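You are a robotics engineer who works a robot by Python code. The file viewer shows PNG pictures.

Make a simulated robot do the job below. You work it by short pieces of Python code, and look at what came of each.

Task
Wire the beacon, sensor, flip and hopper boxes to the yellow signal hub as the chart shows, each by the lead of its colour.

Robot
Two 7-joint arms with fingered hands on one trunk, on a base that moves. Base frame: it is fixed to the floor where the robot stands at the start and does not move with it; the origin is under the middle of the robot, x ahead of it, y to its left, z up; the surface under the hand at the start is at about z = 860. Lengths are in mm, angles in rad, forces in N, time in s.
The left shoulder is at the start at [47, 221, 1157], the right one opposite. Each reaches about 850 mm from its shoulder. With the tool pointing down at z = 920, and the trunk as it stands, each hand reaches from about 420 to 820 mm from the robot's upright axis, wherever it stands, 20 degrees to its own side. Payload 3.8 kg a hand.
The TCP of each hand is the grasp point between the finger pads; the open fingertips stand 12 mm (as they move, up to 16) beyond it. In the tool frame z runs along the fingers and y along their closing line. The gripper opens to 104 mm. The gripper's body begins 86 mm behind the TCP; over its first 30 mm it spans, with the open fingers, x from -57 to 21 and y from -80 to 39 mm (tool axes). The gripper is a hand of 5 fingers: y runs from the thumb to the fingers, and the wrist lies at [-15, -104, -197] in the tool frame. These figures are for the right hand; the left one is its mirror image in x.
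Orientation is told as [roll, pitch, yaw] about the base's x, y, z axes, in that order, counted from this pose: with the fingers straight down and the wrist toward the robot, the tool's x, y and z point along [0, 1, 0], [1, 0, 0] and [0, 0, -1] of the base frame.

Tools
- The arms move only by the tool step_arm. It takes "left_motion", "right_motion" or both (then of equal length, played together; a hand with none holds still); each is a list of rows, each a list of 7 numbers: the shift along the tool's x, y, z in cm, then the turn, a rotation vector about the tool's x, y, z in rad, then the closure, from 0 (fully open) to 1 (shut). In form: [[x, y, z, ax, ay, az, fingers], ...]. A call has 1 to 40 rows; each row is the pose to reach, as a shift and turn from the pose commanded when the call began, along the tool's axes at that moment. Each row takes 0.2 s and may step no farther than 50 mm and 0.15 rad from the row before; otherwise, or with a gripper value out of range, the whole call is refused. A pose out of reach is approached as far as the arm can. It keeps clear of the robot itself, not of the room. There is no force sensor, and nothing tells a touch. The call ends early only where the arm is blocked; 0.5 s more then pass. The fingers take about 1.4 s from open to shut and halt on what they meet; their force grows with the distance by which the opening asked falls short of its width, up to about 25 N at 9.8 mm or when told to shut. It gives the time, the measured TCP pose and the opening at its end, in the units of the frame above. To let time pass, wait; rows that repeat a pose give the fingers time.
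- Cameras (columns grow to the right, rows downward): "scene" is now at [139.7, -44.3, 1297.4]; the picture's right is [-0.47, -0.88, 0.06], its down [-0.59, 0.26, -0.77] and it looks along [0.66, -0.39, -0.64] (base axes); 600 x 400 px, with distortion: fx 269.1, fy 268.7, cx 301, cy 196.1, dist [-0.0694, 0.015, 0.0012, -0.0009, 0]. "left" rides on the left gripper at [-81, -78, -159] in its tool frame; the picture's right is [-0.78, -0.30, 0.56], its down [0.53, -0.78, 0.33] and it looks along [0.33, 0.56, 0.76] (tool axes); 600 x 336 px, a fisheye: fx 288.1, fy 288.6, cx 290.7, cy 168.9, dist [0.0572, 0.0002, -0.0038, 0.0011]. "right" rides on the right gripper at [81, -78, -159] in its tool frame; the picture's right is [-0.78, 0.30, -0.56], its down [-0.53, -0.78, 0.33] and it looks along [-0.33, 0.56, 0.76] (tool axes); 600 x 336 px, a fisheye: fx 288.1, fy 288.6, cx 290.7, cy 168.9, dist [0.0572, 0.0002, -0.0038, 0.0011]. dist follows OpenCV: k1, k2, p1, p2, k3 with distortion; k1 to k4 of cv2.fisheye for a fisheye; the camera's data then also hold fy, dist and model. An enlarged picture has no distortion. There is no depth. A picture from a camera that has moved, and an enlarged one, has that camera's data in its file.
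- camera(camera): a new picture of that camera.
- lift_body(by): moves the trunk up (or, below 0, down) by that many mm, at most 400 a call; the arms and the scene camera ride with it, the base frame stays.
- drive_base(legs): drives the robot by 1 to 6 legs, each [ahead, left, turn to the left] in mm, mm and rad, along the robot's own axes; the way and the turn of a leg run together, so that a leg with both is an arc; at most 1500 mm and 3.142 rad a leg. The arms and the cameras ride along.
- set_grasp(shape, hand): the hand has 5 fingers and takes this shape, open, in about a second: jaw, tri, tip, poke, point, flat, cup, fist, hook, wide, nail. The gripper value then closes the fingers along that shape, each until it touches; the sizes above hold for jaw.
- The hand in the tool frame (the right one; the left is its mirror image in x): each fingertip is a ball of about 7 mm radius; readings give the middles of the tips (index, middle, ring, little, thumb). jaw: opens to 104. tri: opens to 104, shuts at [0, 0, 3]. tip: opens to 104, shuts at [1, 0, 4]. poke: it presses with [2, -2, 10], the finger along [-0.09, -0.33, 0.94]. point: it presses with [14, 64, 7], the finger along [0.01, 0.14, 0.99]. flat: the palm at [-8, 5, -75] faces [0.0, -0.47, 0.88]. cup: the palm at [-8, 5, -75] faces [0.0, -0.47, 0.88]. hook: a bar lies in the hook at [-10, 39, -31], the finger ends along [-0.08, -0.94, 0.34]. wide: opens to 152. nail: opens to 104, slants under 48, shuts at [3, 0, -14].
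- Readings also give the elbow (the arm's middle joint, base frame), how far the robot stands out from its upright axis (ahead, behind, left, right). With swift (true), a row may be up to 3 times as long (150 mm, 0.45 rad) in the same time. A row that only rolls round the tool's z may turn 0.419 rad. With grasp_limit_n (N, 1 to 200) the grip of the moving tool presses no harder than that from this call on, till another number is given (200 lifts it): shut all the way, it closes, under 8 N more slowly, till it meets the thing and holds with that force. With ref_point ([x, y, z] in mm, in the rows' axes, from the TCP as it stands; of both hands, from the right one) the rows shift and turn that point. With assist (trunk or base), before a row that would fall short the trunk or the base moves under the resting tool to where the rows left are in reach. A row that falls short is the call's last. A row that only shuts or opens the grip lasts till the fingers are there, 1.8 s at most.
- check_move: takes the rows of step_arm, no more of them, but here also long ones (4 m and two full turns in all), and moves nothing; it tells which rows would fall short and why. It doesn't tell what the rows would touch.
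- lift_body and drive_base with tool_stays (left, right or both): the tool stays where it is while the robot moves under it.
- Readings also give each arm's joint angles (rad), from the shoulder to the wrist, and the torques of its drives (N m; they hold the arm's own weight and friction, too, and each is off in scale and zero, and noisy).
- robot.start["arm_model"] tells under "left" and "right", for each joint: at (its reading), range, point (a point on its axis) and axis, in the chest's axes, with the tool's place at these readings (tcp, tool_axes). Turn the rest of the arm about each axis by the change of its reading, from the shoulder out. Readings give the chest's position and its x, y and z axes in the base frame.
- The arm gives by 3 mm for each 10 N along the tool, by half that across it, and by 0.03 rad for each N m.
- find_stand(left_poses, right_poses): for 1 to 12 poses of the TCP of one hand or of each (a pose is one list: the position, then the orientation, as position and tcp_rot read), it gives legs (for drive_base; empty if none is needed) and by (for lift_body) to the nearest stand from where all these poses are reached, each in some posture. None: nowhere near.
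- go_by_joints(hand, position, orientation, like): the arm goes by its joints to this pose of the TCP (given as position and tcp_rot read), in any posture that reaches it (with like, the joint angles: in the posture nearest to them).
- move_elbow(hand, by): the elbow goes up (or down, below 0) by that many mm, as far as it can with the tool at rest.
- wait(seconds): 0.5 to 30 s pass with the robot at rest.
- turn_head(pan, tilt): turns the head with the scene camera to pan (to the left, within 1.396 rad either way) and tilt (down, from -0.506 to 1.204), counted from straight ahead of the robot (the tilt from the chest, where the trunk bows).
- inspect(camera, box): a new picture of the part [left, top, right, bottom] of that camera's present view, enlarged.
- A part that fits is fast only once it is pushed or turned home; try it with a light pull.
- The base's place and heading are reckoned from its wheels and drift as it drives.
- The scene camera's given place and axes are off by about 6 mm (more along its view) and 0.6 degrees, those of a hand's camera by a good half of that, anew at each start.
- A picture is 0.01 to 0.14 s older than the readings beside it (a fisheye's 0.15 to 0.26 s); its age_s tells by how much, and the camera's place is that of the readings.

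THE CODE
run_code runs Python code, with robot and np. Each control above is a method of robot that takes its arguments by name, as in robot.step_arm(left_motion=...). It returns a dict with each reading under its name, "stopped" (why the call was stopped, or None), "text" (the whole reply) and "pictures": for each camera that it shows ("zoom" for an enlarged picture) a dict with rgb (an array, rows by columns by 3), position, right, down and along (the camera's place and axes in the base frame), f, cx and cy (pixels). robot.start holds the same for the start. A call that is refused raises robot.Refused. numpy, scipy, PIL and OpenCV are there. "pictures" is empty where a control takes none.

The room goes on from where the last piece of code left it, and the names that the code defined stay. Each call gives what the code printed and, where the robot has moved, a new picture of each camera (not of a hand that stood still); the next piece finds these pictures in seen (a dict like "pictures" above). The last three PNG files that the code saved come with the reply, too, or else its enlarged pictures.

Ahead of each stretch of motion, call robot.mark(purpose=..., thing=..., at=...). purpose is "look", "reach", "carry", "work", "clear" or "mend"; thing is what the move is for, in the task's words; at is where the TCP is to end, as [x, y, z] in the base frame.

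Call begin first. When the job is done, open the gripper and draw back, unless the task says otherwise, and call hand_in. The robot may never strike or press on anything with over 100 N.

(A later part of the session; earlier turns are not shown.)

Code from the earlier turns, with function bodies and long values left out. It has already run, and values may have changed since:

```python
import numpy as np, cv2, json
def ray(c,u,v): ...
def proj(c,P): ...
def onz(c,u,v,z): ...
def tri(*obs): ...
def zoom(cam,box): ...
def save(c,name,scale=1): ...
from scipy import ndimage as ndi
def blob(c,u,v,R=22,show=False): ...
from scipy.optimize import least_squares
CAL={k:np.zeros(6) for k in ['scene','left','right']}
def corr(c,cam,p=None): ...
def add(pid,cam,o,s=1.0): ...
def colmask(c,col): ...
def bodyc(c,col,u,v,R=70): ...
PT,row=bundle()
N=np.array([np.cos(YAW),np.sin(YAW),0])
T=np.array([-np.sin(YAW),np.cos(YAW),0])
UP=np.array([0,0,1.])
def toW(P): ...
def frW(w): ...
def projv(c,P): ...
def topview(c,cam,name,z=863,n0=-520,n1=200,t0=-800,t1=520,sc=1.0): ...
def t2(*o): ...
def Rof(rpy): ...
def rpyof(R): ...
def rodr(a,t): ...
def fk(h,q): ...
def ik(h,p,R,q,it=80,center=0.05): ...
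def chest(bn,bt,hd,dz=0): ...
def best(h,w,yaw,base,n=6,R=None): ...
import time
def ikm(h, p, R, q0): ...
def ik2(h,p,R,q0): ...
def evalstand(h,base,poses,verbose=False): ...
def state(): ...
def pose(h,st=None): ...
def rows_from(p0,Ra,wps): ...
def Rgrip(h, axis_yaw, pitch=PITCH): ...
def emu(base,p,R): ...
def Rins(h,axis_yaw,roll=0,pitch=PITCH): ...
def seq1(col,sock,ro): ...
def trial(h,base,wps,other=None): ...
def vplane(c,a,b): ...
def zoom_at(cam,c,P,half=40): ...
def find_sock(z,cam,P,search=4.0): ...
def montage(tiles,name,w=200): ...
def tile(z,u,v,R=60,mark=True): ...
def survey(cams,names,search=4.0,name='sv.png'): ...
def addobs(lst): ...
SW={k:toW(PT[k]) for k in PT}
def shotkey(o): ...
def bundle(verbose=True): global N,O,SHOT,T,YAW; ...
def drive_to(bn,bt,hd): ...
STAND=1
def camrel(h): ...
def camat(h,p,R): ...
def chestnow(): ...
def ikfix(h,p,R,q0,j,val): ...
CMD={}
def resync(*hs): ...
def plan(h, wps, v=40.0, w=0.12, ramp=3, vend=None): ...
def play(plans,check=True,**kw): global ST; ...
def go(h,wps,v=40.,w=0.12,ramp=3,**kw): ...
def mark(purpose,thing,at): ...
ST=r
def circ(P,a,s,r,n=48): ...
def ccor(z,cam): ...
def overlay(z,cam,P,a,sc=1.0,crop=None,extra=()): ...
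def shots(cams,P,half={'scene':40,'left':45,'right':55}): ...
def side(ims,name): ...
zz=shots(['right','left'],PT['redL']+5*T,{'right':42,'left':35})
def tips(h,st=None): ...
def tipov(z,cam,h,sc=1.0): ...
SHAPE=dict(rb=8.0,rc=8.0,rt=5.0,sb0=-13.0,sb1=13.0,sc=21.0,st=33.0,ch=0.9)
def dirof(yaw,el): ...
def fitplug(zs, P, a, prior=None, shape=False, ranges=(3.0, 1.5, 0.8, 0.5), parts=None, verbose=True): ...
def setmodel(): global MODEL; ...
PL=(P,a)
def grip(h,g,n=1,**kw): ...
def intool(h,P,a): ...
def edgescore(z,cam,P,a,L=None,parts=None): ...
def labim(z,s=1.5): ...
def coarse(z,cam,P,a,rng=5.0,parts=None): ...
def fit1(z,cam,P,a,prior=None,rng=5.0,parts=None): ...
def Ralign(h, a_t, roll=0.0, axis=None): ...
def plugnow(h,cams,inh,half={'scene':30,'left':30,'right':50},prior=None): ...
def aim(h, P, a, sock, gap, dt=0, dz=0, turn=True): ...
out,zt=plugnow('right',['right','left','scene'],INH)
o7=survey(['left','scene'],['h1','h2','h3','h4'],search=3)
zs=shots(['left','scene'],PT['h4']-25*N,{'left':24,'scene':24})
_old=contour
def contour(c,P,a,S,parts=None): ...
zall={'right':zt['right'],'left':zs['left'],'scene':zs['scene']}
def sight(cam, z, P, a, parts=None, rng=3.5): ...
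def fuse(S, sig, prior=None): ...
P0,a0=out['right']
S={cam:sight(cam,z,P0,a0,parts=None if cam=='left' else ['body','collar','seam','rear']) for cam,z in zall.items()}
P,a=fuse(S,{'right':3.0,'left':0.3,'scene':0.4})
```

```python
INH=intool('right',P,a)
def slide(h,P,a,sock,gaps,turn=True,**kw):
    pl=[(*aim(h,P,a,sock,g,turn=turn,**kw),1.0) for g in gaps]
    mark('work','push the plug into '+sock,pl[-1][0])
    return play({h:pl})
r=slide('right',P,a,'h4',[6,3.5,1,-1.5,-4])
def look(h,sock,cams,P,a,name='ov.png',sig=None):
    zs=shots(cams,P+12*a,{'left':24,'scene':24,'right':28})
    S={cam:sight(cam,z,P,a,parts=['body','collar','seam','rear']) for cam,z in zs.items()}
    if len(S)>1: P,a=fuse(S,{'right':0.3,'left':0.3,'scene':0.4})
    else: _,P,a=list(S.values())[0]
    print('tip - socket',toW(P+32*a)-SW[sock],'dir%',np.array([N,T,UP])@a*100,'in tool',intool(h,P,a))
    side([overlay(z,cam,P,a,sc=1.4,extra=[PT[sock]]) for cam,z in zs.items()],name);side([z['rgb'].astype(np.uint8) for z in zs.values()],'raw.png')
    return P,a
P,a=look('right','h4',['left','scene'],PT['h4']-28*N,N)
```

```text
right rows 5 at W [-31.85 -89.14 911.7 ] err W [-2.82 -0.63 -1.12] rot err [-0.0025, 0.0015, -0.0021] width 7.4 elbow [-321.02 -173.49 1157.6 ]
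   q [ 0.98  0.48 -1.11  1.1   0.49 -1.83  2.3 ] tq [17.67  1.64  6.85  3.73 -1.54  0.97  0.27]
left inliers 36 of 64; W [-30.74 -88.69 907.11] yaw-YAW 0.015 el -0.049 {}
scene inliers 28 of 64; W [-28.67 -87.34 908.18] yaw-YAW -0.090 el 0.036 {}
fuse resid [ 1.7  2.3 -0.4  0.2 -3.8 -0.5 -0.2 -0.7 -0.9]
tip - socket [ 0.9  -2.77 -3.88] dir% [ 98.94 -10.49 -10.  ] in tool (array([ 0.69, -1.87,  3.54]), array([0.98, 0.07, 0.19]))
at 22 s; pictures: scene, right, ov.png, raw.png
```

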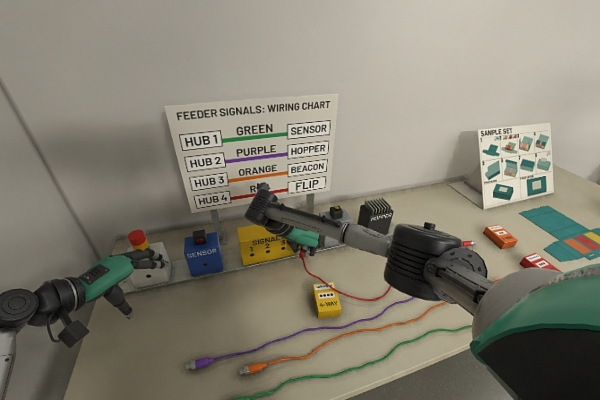

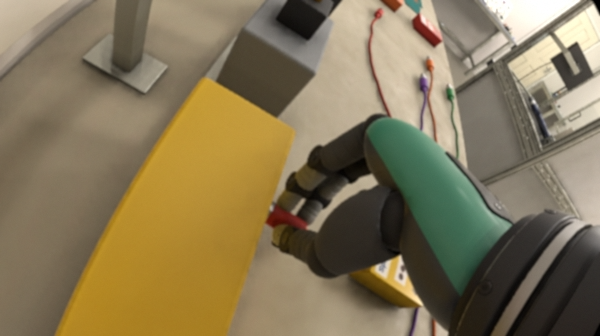

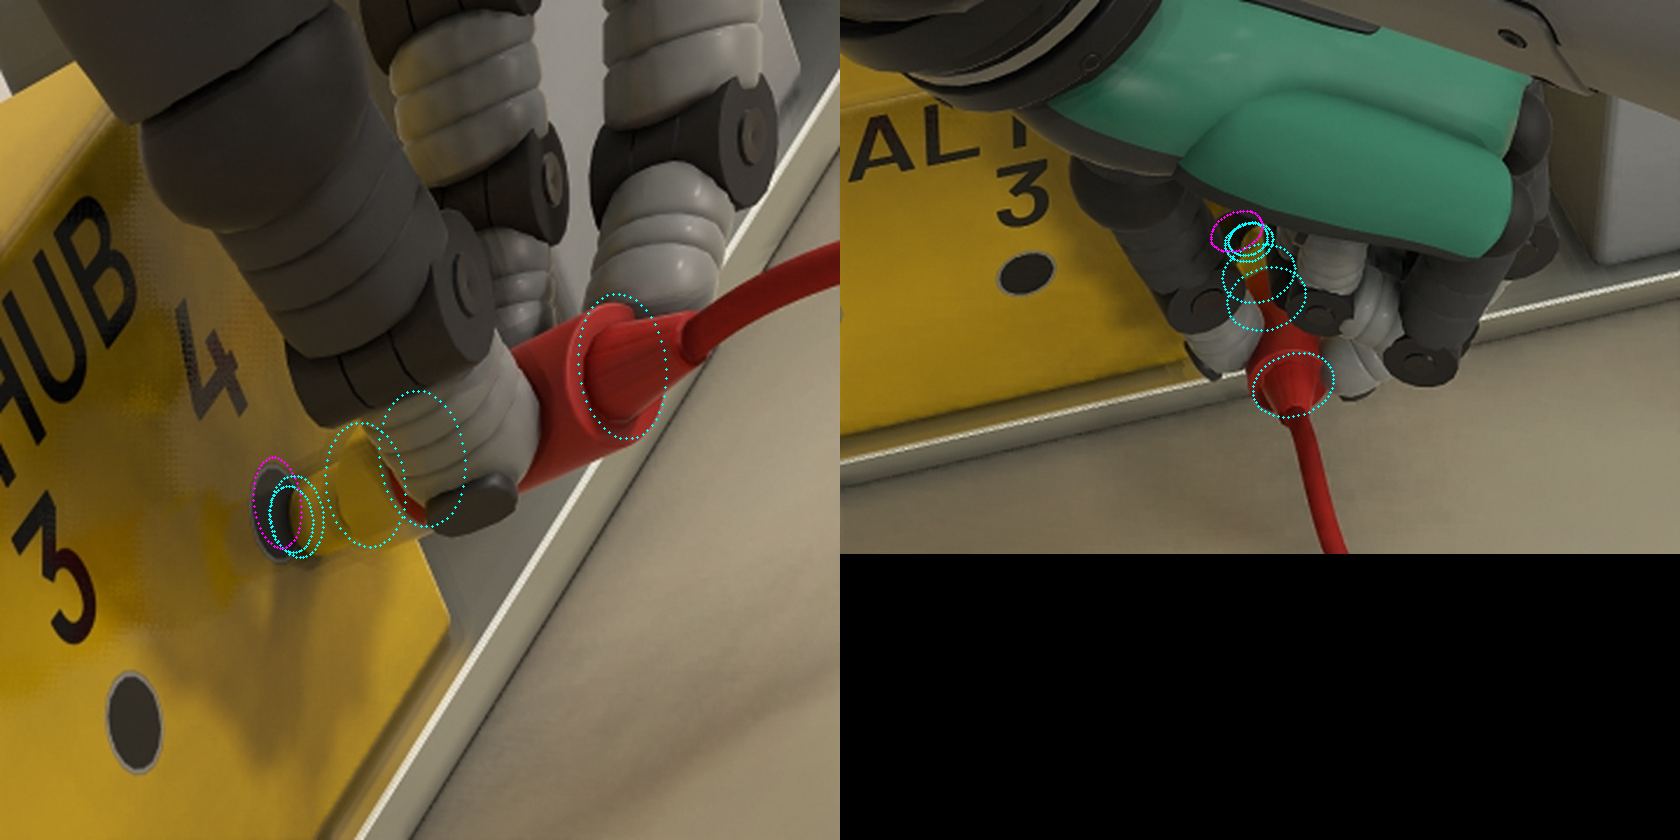

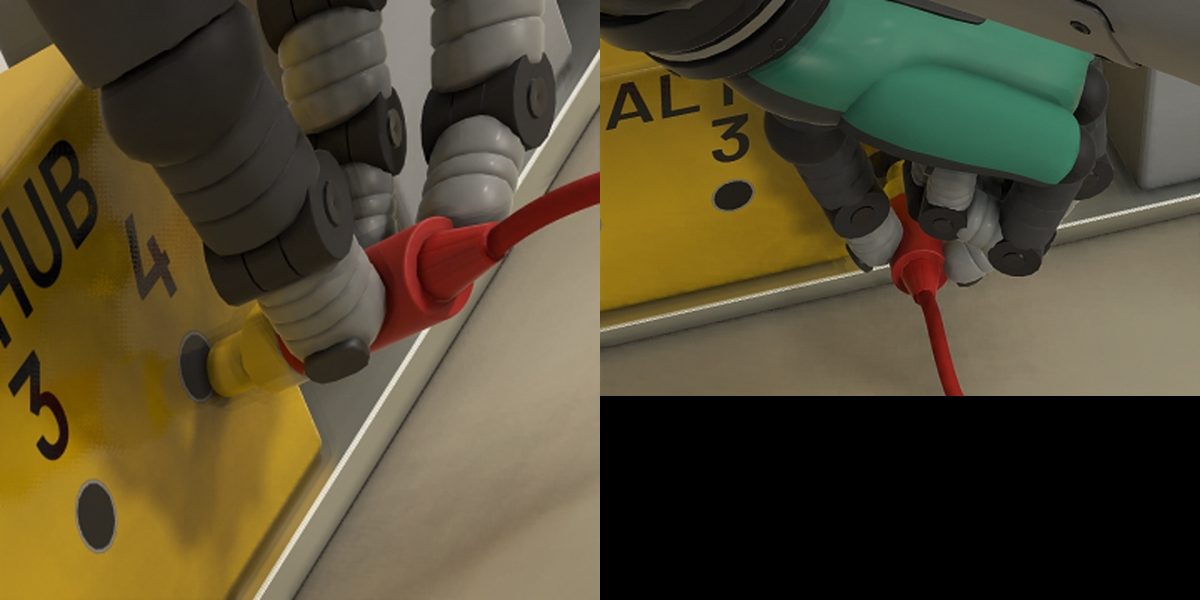

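```python
mark('mend','red lead plug at hub socket 4',CMD['right'][0]-7*N)
r=play({'right':[(CMD['right'][0]-d*N,CMD['right'][1],1.0) for d in (3.5,7)]})
def resurvey(cams,names,search=3):
    import io,contextlib
    with contextlib.redirect_stdout(io.StringIO()): o=survey(cams,names,search=search)
    print('surveyed',[(x[1],x[0]) for x in o]);addobs(o);bundle(False)
resurvey(['left','scene'],['h1','h2','h3','h4'])
P,a=look('right','h4',['left','scene'],PT['h4']-36*N,N)
print(ST['right_fingertips'],ST['left_position'],ST['left_tcp_rot'],ST['chest position'])
```

```text
right rows 2 at W [-36.19 -89.3  911.  ] err W [-0.16 -0.79 -1.82] rot err [-0.0036, -0.0025, -0.0011] width 7.3 elbow [-325.02 -177.85 1160.  ]
   q [ 0.98  0.5  -1.13  1.14  0.51 -1.84  2.33] tq [15.24  1.42  6.41  3.47 -0.67 -0.31 -0.01]
surveyed [('left', 'h1'), ('left', 'h2'), ('left', 'h3'), ('left', 'h4'), ('scene', 'h1'), ('scene', 'h2'), ('scene', 'h3')]
left inliers 37 of 64; W [-34.52 -86.62 907.45] yaw-YAW -0.001 el -0.007 {}
scene inliers 30 of 64; W [-35.25 -86.78 909.13] yaw-YAW -0.072 el 0.032 {}
fuse resid [ 0.3  0.5 -0.   0.  -0.8 -0.2 -0.1 -0.4 -0.5]
tip - socket [-2.11 -2.09 -2.8 ] dir% [99.59 -8.12 -4.09] in tool (array([ 1.72, -2.04,  3.95]), array([0.99, 0.05, 0.14]))
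[[6.7, 9.1, 4.4], [-10.7, 9.5, 3.2], [-25.3, -3.8, -64.9], [-37.5, -6.4, -70.0], [-0.6, -11.6, 1.1]] [690.0, -2.2, 963.5] [-0.027, -0.432, -0.905] [105.9, -80.6, 1303.7]
at 22 s; pictures: scene, right, sv.png, ov.png, raw.png
```

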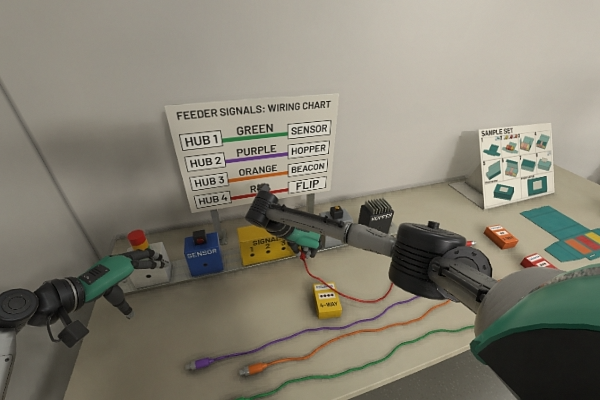

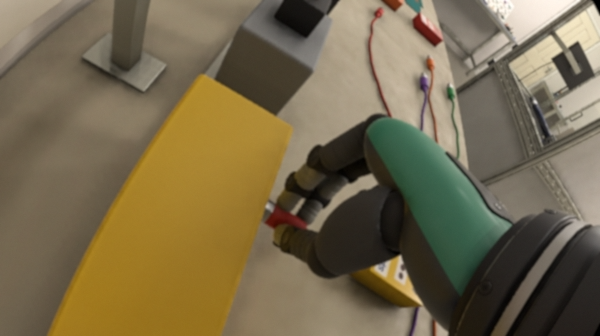

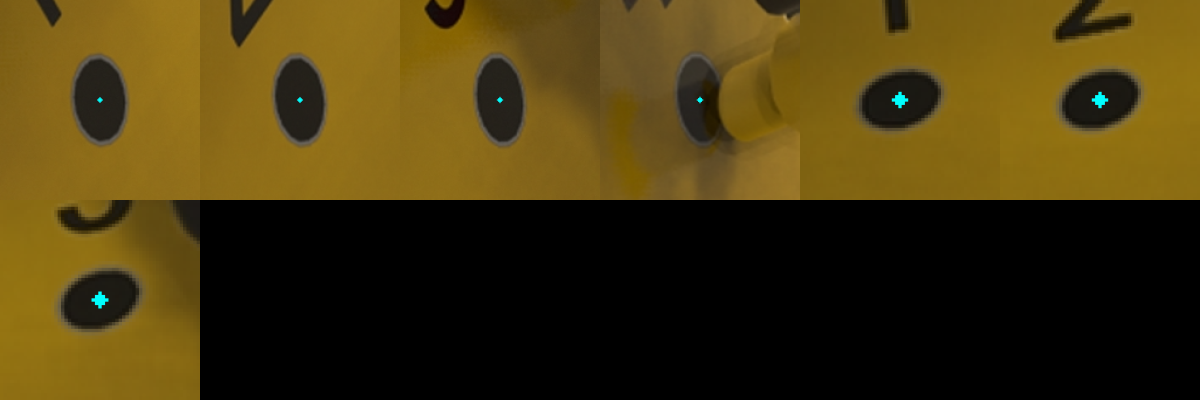

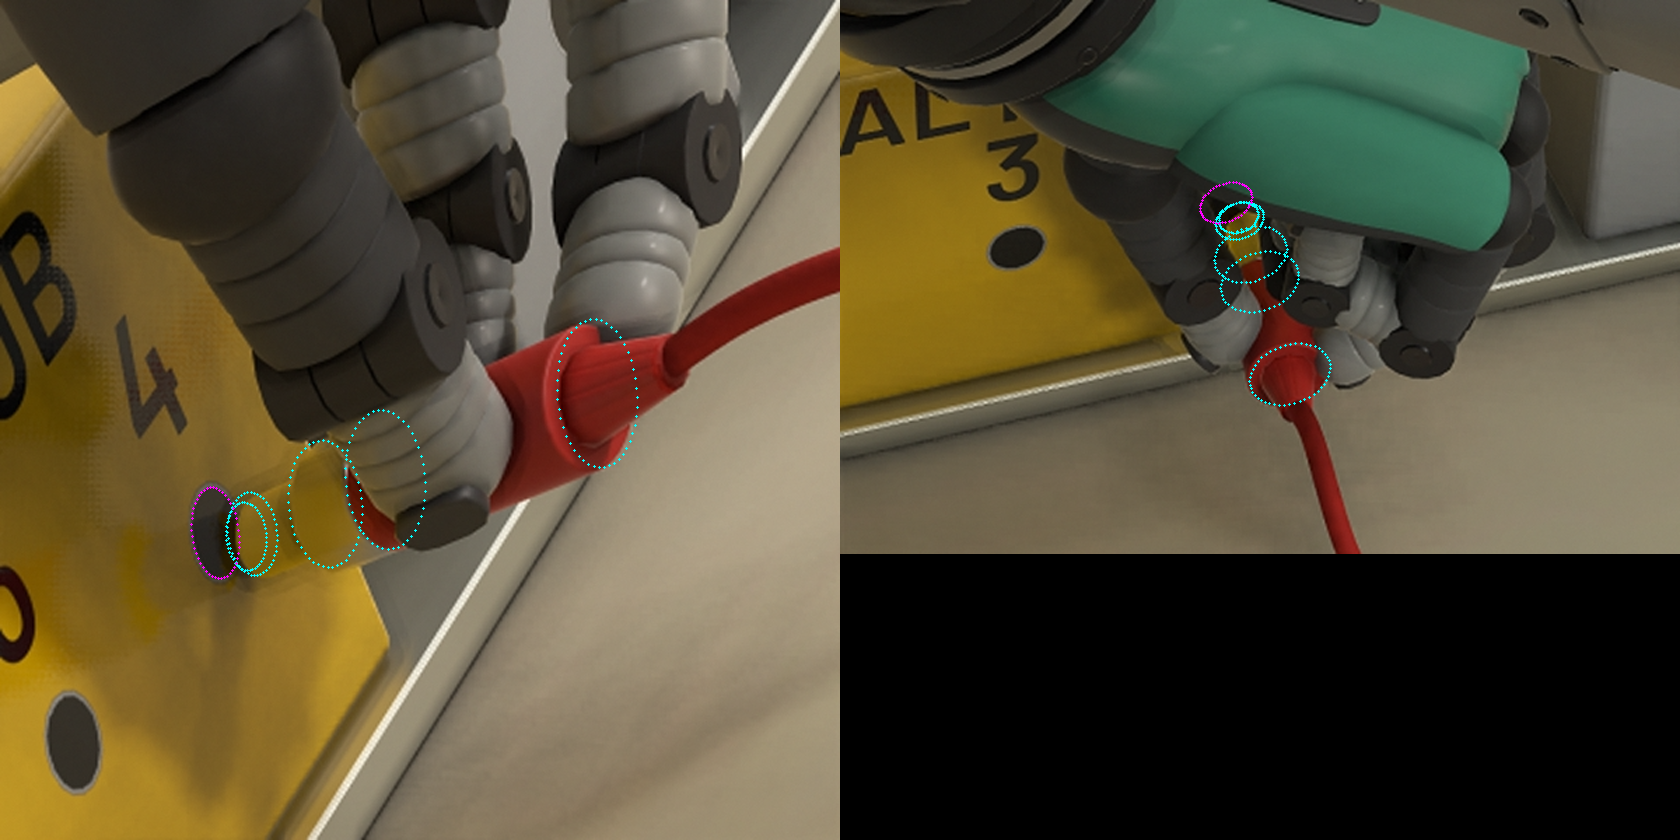

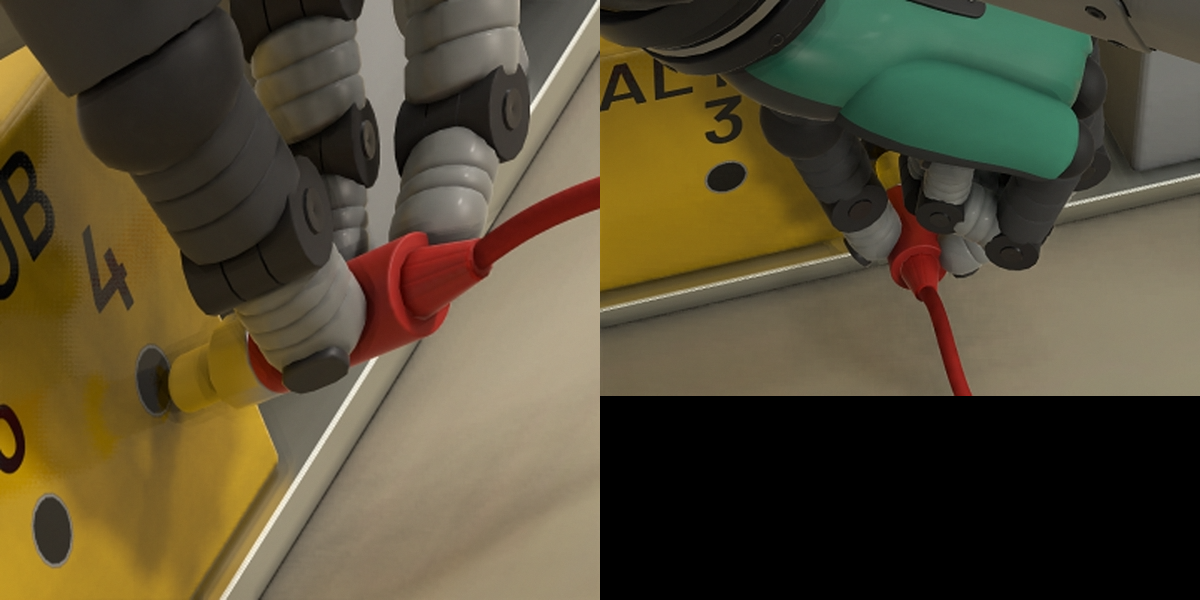

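```python
SHAPE.update(r0=5.2,r1=3.2,s1=-23.0)
def contour(c,P,a,S,parts=None):
    e=c['position']-P;ea=e@a;ep=e-ea*a;D=np.linalg.norm(ep);e1=ep/D;e2=np.cross(a,e1);pts=[];tan=[];lab=[]
    mode=c.get('mode','rear' if ea<0 else 'front')
    cot=abs(ea)/D
    def line(nm,s0,s1,r0,r1,n):
        k=(r1-r0)/(s1-s0)
        for sg in (1,-1):
            for s in np.linspace(s0,s1,n):
                r=r0+k*(s-s0);ph=np.arccos(np.clip((r+k*(ea-s))/D,-1,1));u=np.cos(ph)*e1+sg*np.sin(ph)*e2
                pts.append(P+s*a+r*u);tan.append(a+k*u);lab.append(nm)
    def arc(nm,s,r,t0,t1,n):
        for t in np.linspace(t0,t1,n): pts.append(P+s*a+r*(np.cos(t)*e1+np.sin(t)*e2));tan.append(-np.sin(t)*e1+np.cos(t)*e2);lab.append(nm)
    line('body',S['sb0']+1.5,S['sb1']-1.5,S['rb'],S['rb'],14);line('collar',S['sb1']+1.5,S['sc']-2,S['rc'],S['rc'],4)
    rr=lambda s:S['r0']+(S['r1']-S['r0'])*(s-S['sb0'])/(S['s1']-S['sb0'])
    arc('seam',S['sb1'],S['rb'],-1.3,1.3,16)
    if mode=='front':
        line('tip',S['sc']+3.5,S['st']-2,S['rt'],S['rt'],8)
        if ea>S['st']+15: arc('end',S['st']-.25,S['rt']-.6,np.pi-1.0,np.pi+1.0,10)
        else: arc('end',S['st']-.25,S['rt']-.6,-1.0,1.0,10)
        arc('cfront',S['sc']-.3,S['rc']-.4,2.0,2.35,3);arc('cfront',S['sc']-.3,S['rc']-.4,-2.35,-2.0,3)
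        arc('rear',S['sb0'],S['rb']-.2,0.75,1.3,4);arc('rear',S['sb0'],S['rb']-.2,-1.3,-0.75,4)
        line('relief',S['s1']+1,S['sb0']-5,rr(S['s1']+1),rr(S['sb0']-5),4)
    else:
        line('tip',S['sc']+5,S['st']-1.5,S['rt'],S['rt'],7)
        arc('end',S['st']-.6,S['rt']-.15,-1.1,1.1,10)
        arc('cfront',S['sc']-.5,S['rc']-.1,-1.3,1.3,10)
        arc('rear',S['sb0']+.2,S['rb']-.2,1.7,2.4,6);arc('rear',S['sb0']+.2,S['rb']-.2,-2.4,-1.7,6)
        arc('crease',S['sb0']+.2,S['rb']-.2,-1.3,1.3,10)
        arc('rbase',S['sb0'],S['r0'],-1.3,1.3,8)
        line('relief',S['s1']+.7,S['sb0']-5,rr(S['s1']+.7),rr(S['sb0']-5),5)
    pts,tan,lab=np.array(pts),np.array(tan),np.array(lab)
    if parts: m=np.isin(lab,parts);pts,tan,lab=pts[m],tan[m],lab[m]
    return pts,tan,lab
def ov2(z,cam,P,a,sc=1.6,socks=(),gamma=0.7,c=None):
    c=ccor(z,cam) if c is None else c
    im=cv2.resize((255*(z['rgb']/255.)**gamma).astype(np.uint8),None,fx=sc,fy=sc,interpolation=cv2.INTER_CUBIC)
    def dots(pts,col):
        for x,y in zip(*projv(c,pts)): cv2.circle(im,(int(round((x+.5)*sc-.5)),int(round((y+.5)*sc-.5))),1,col,-1)
    dots(contour(c,P,a,SHAPE)[0],(0,255,255))
    for k in socks: dots(circ(PT[k],N,0,5.5,24),(255,0,255))
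    return im
zs=shots(['left','scene'],PT['h4']-24*N,{'left':24,'scene':18})
side([ov2(zz['right'],'right',*fit1(zz['right'],'right',*PL))],'ovp.png')
side([ov2(z,cam,P,a,socks=['h4']) for cam,z in zs.items()],'ov.png')
```

```text
right inliers 98 of 100; W [-108.74  109.32  871.55] yaw-YAW 1.572 el 0.005 {}
at 22 s; pictures: ovp.png, ov.png
```

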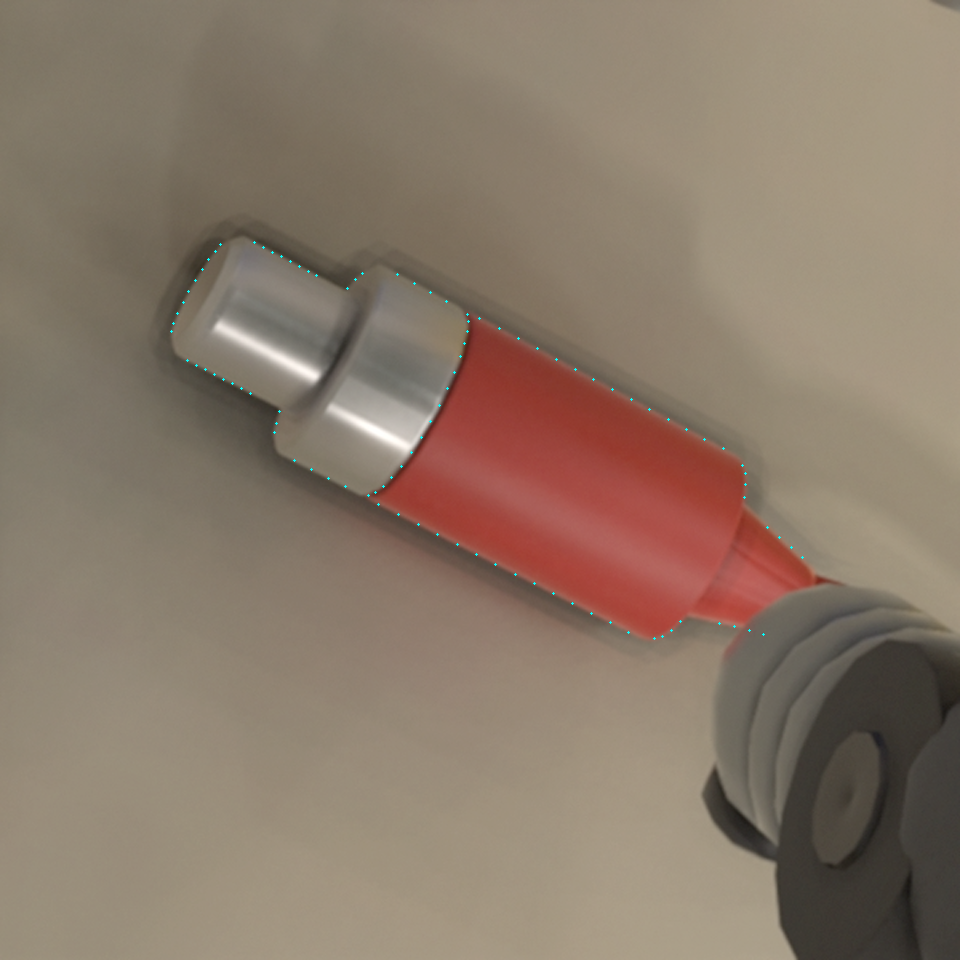

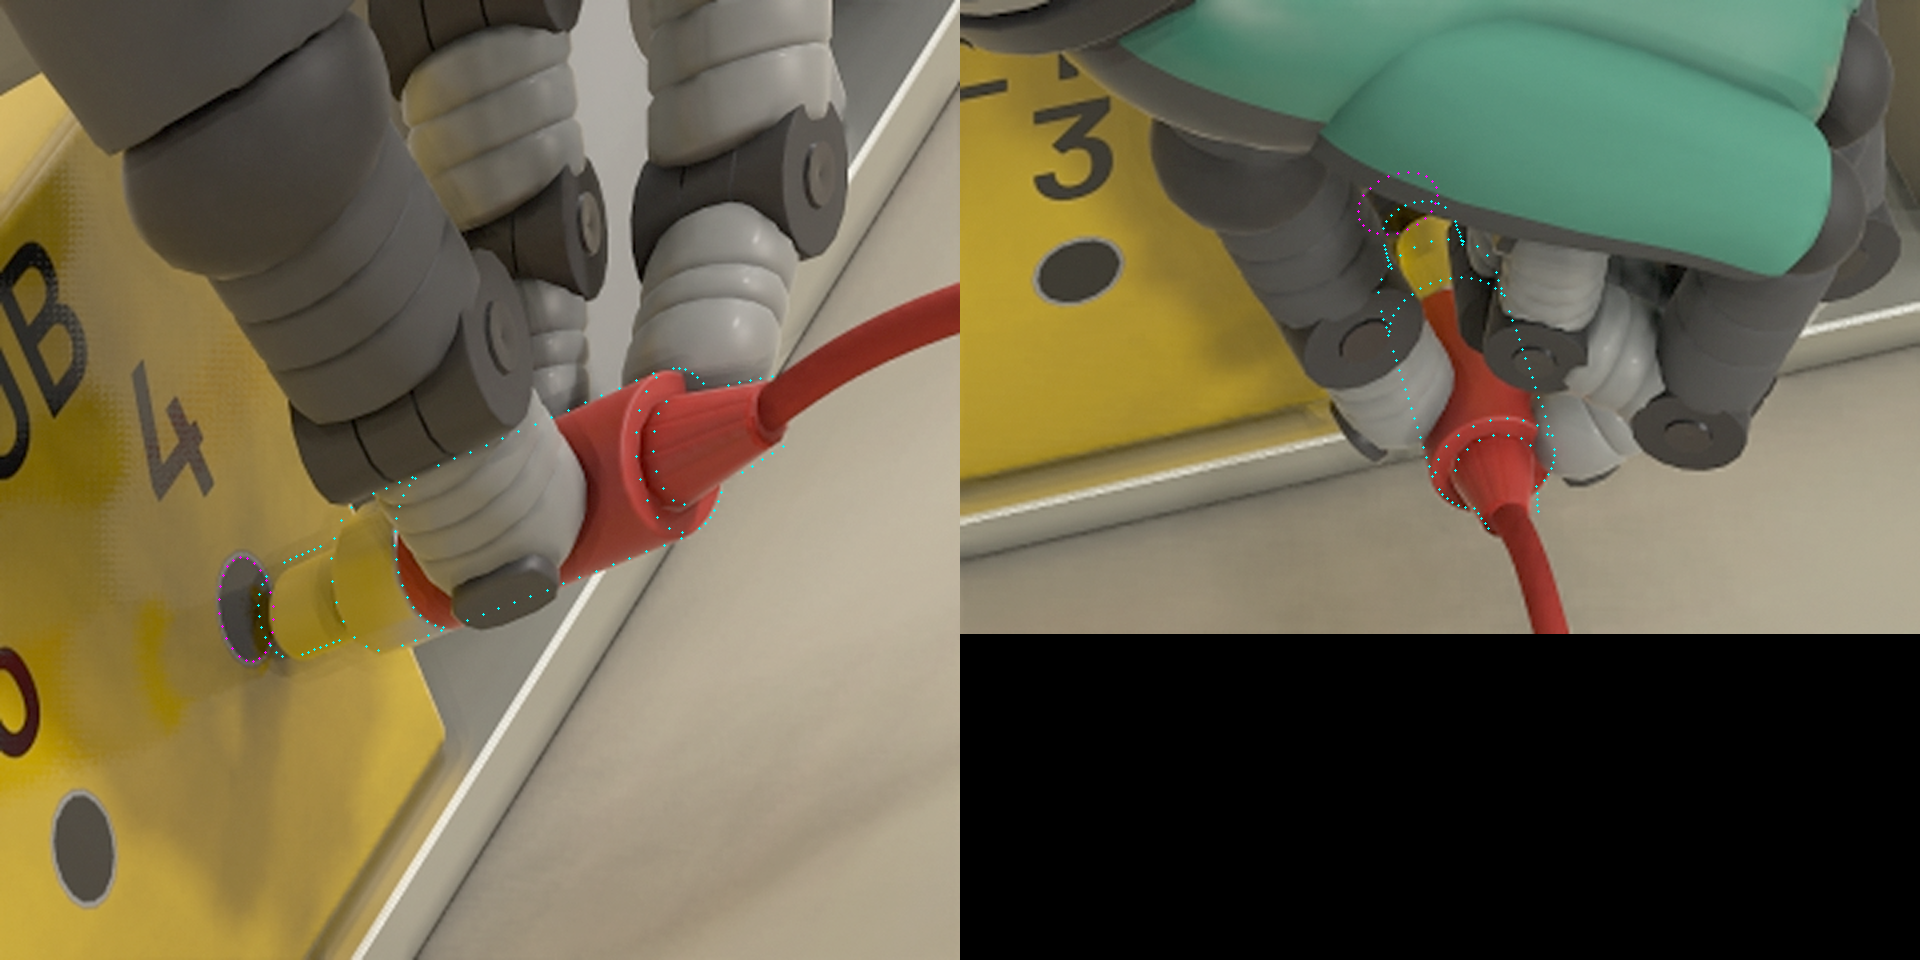

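```python
def localcam(z,cam,marks):
    # correct this very picture by the sockets it shows: marks=[(name,zoomdict,u,v)], same camera pose
    def res(x):
        r=[]
        for k,zk,u,v in marks:
            c=corr(zk,cam,CAL[cam]+x*[1,1,1,1e-3,1e-3,1e-3]);kk=c['f']/((PT[k]-c['position'])@c['along'])
            r+=list((proj(c,PT[k])-[u,v])/kk/0.1)
        return np.r_[r,x/[1,1,1,2,2,2]]
    x=least_squares(res,np.zeros(6),loss='soft_l1').x*[1,1,1,1e-3,1e-3,1e-3]
    SHOT[(cam,STAND,tuple(np.round(z['position'],1)),tuple(np.round(z['along'],4)))]=x;return x
def register(cams,names,search=3.5,keep=False):
    import io,contextlib
    with contextlib.redirect_stdout(io.StringIO()): o=survey(cams,names,search=search,name='/tmp/sv.png')
    for cam in cams:
        m=[(x[0],x[2],x[3],x[4]) for x in o if x[1]==cam]
        if m: print(cam,[x[0] for x in m],localcam(m[0][1],cam,m)*[1,1,1,1e3,1e3,1e3])
        else: print(cam,'no sockets seen')
    if keep: addobs(o)
    return o
def search(zs,P,a,sp=2.0,sa=0.05,prior=None,parts=None,seed=0,wts=None):
    rs=np.random.RandomState(seed);e1=np.cross(UP,a);e1/=np.linalg.norm(e1);e2=np.cross(a,e1);D={}
    for cam,z in zs.items():
        c=ccor(z,cam);pts,tan,lab=contour(c,P,a,SHAPE,parts);uv=np.array(projv(c,pts)).T;t=np.array(projv(c,pts+0.1*tan)).T-uv
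        nr=np.c_[-t[:,1],t[:,0]];nr/=np.linalg.norm(nr,axis=1)[:,None]+1e-12
        D[cam]=(c,pts-P,nr,c['f']/((P-c['position'])@c['along']),np.where(lab=='body',0.7,1.0))
    def score(X,blur,LL):
        tot=0;w=X[:,3:4]*e2-X[:,4:5]*e1
        for cam,(c,q,nr,k,wl) in D.items():
            Q=P+X[:,None,:3]+q[None]+np.cross(w[:,None],q[None]);u,v=projv(c,Q);o=max(1.0,blur*k*.6)
            def sm(o): return np.stack([ndi.map_coordinates(LL[cam][...,i],[v+o*nr[:,1],u+o*nr[:,0]],order=1,mode='nearest') for i in range(3)],-1)
            g=np.linalg.norm(sm(o)-sm(-o),axis=-1);tot=tot+(wts or {}).get(cam,1)*((1-np.exp(-g/7))*wl).mean(1)
        return tot-0.004*((X/np.r_[sp,sp,sp,sa,sa])**2).sum(1)
    mu=np.zeros(5);C=np.diag(np.r_[sp,sp,sp,sa,sa]**2)
    for blur,n in [(.5,5000),(.5,2000),(.35,1500),(.35,1000),(.25,800),(.2,600),(.15,500),(.15,500)]:
        LL={cam:labim(z,max(0.8,blur*D[cam][3])) for cam,z in zs.items()}
        X=rs.multivariate_normal(mu,C,n);s=score(X,blur,LL);el=X[np.argsort(-s)[:40]];mu=el.mean(0);C=np.cov(el.T)*1.3+np.diag(np.r_[.03,.03,.03,.001,.001]**2)
    a2=a+mu[3]*e1+mu[4]*e2
    return P+mu[:3],a2/np.linalg.norm(a2),s.max()/len(zs)
def look(h,sock,cams,P,a,marks=None,sp=1.5,sa=0.04,half={'left':24,'scene':18,'right':28},off=12):
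    if marks: register([c for c in cams if c!=h],marks)
    zs=shots(cams,P+off*a,{**half,h:50})
    c=[search(zs,P,a,sp,sa,seed=i) for i in range(2)];P,a,s=max(c,key=lambda x:x[2])
    print('cands',[(toW(x[0]+32*x[1])-SW[sock],round(x[2],3)) for x in c])
    P,a,_=fitplug(zs,P,a,ranges=(.5,.35))
    print('TIP - socket',toW(P+32*a)-SW[sock],'dir%',np.array([N,T,UP])@a*100,'in tool',intool(h,P,a))
    side([ov2(z,cam,P,a,sc=1.5 if len(zs)<3 else 1.1,socks=[sock]) for cam,z in zs.items()],'ov.png')
    return P,a
t0=time.time()
P,a=look('right','h4',['left','scene'],P,a,marks=['h1','h2','h3']);print(time.time()-t0)
```

```text
left ['h1', 'h2', 'h3'] [-0.25 -0.07  0.52 -0.74 -1.26 -0.33]
scene ['h1', 'h2', 'h3'] [ 0.05 -0.02 -0.76 -0.41  0.22  0.52]
cands [(array([-2.23, -3.41, -4.19]), np.float64(0.544)), (array([-2.24, -3.38, -4.19]), np.float64(0.544))]
left inliers 88 of 126; scene inliers 58 of 126; W [-33.84 -87.65 906.88] yaw-YAW -0.128 el -0.078 {}
TIP - socket [-2.19 -3.84 -4.35] dir% [ 98.87 -12.77  -7.83] in tool (array([ 1.83, -1.79,  4.32]), array([0.98, 0.1 , 0.18]))
24.525715112686157
at 22 s; pictures: sv.png, ov.png
```

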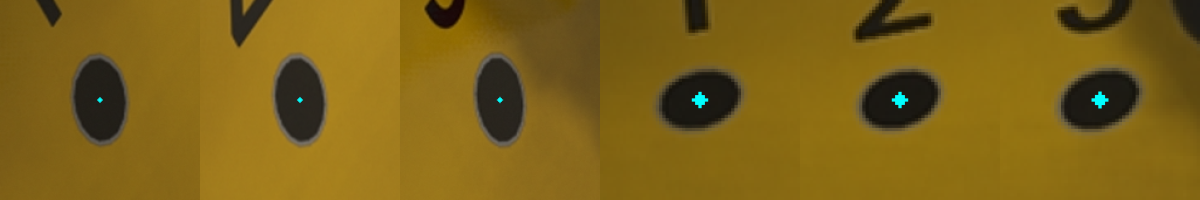

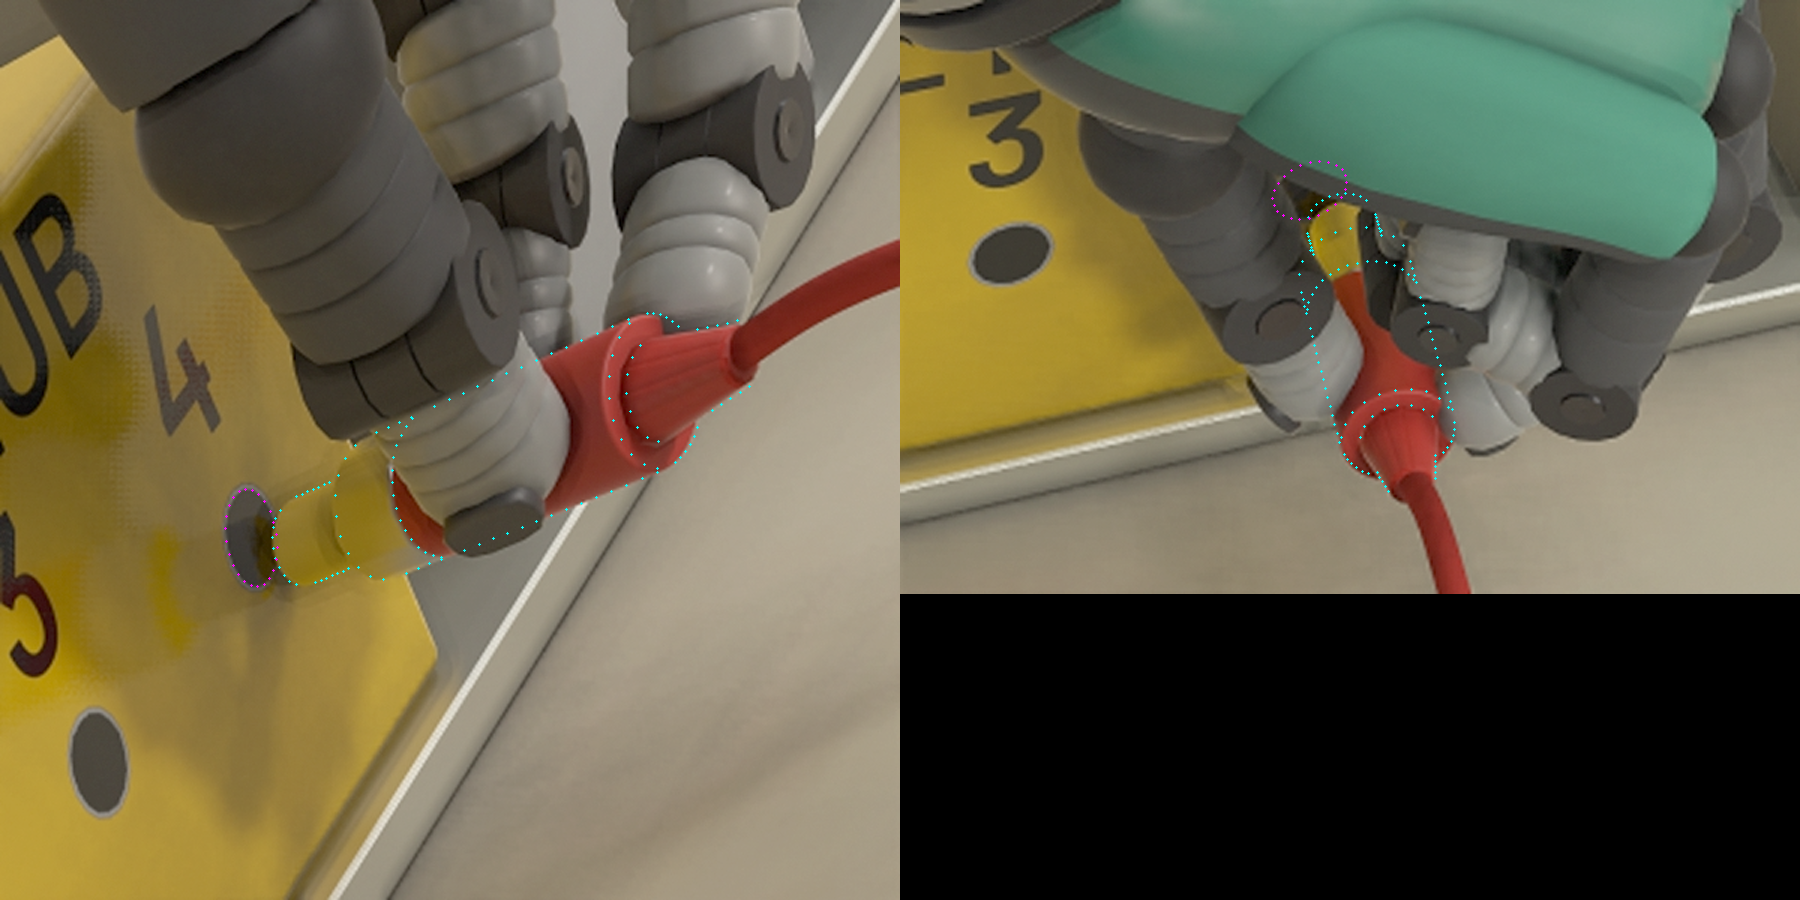

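```python
PA=(P,a)
zb={k:zall[k] for k in ['left','scene']}
Pb,ab,s=search(zb,PT['h4']-40*N-1*UP,N,1.5,0.04);print(toW(Pb+32*ab)-SW['h4'],np.array([N,T,UP])@ab*100,s)
Pb,ab,_=fitplug(zb,Pb,ab,ranges=(.5,.35));print('before contact: tip - socket',toW(Pb+32*ab)-SW['h4'],np.array([N,T,UP])@ab*100)
side([ov2(z,cam,Pb,ab,sc=1.5,socks=['h4']) for cam,z in zb.items()],'ov.png')
```

```text
[-8.38  0.49 -1.16] [99.97 -2.04 -1.6 ] 0.5916870899292123
left inliers 92 of 126; scene inliers 64 of 126; W [-40.48 -86.73 908.13] yaw-YAW -0.024 el -0.019 {}
before contact: tip - socket [-8.49  0.39 -1.18] [99.95 -2.43 -1.85]
at 22 s; pictures: ov.png
```

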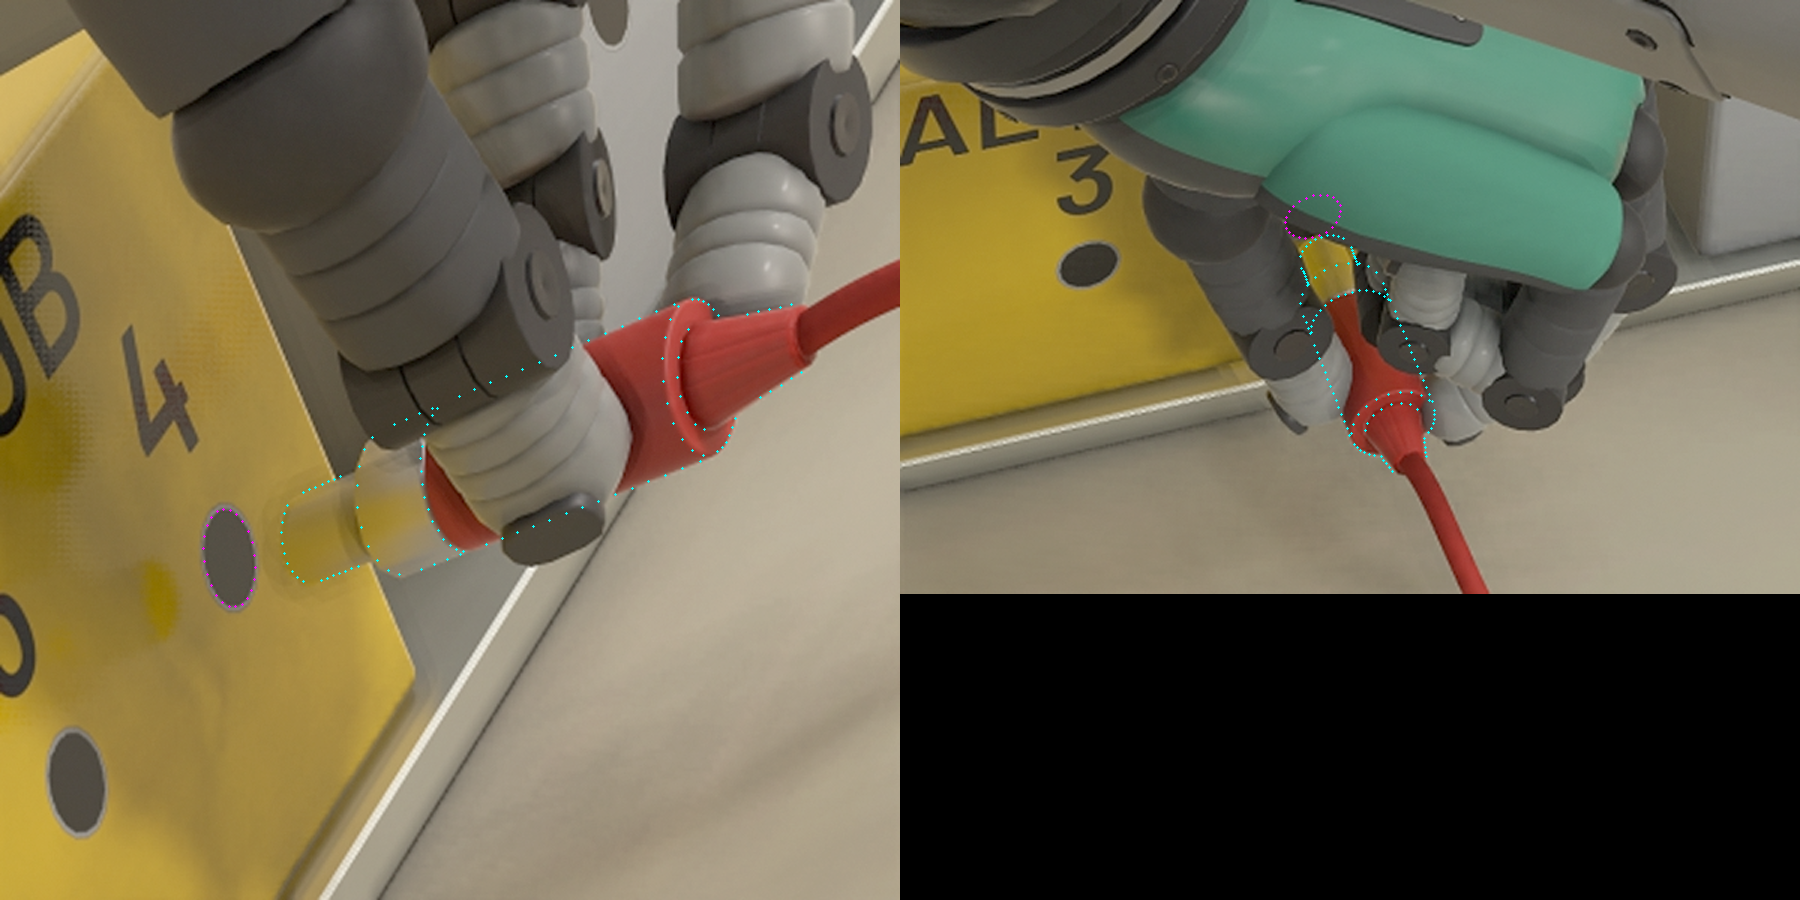

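```python
P,a=PA
pl=plan('right',[(*aim('right',P,a,'h4',3.5),1.0),(*aim('right',P,a,'h4',2.2),1.0)],v=4,w=0.05,ramp=2)
mark('mend','red lead plug at hub socket 4',pl[-1][0])
r=play({'right':pl})
P,a=look('right','h4',['left','scene'],PT['h4']-34.2*N,N,marks=['h1','h2','h3'])
```

```text
right rows 5 at W [-36.72 -90.17 912.9 ] err W [-0.04 -1.05 -1.58] rot err [-0.0058, -0.0017, -0.0013] width 6.6 elbow [-338.03 -207.67 1154.4 ]
   q [ 0.93  0.6  -1.15  1.32  0.46 -1.77  2.32] tq [14.67  2.67  7.22  3.96 -0.88 -0.14 -0.01]
left ['h1', 'h2', 'h3'] [ 0.06 -0.67  0.55 -0.35 -0.88 -0.21]
scene ['h1', 'h2', 'h3'] [ 0.07 -0.03 -0.81 -0.4   0.29  0.49]
cands [(array([-4.61,  0.41, -1.55]), np.float64(0.571)), (array([-4.62,  0.42, -1.54]), np.float64(0.571))]
left inliers 96 of 126; scene inliers 55 of 126; W [-36.76 -89.19 907.76] yaw-YAW 0.067 el -0.012 {}
TIP - socket [-4.83  0.85 -1.33] dir% [99.77  6.69 -1.15] in tool (array([-0.86, -1.02,  5.06]), array([0.98, 0.03, 0.19]))
at 24 s; pictures: scene, right, sv.png, ov.png
```

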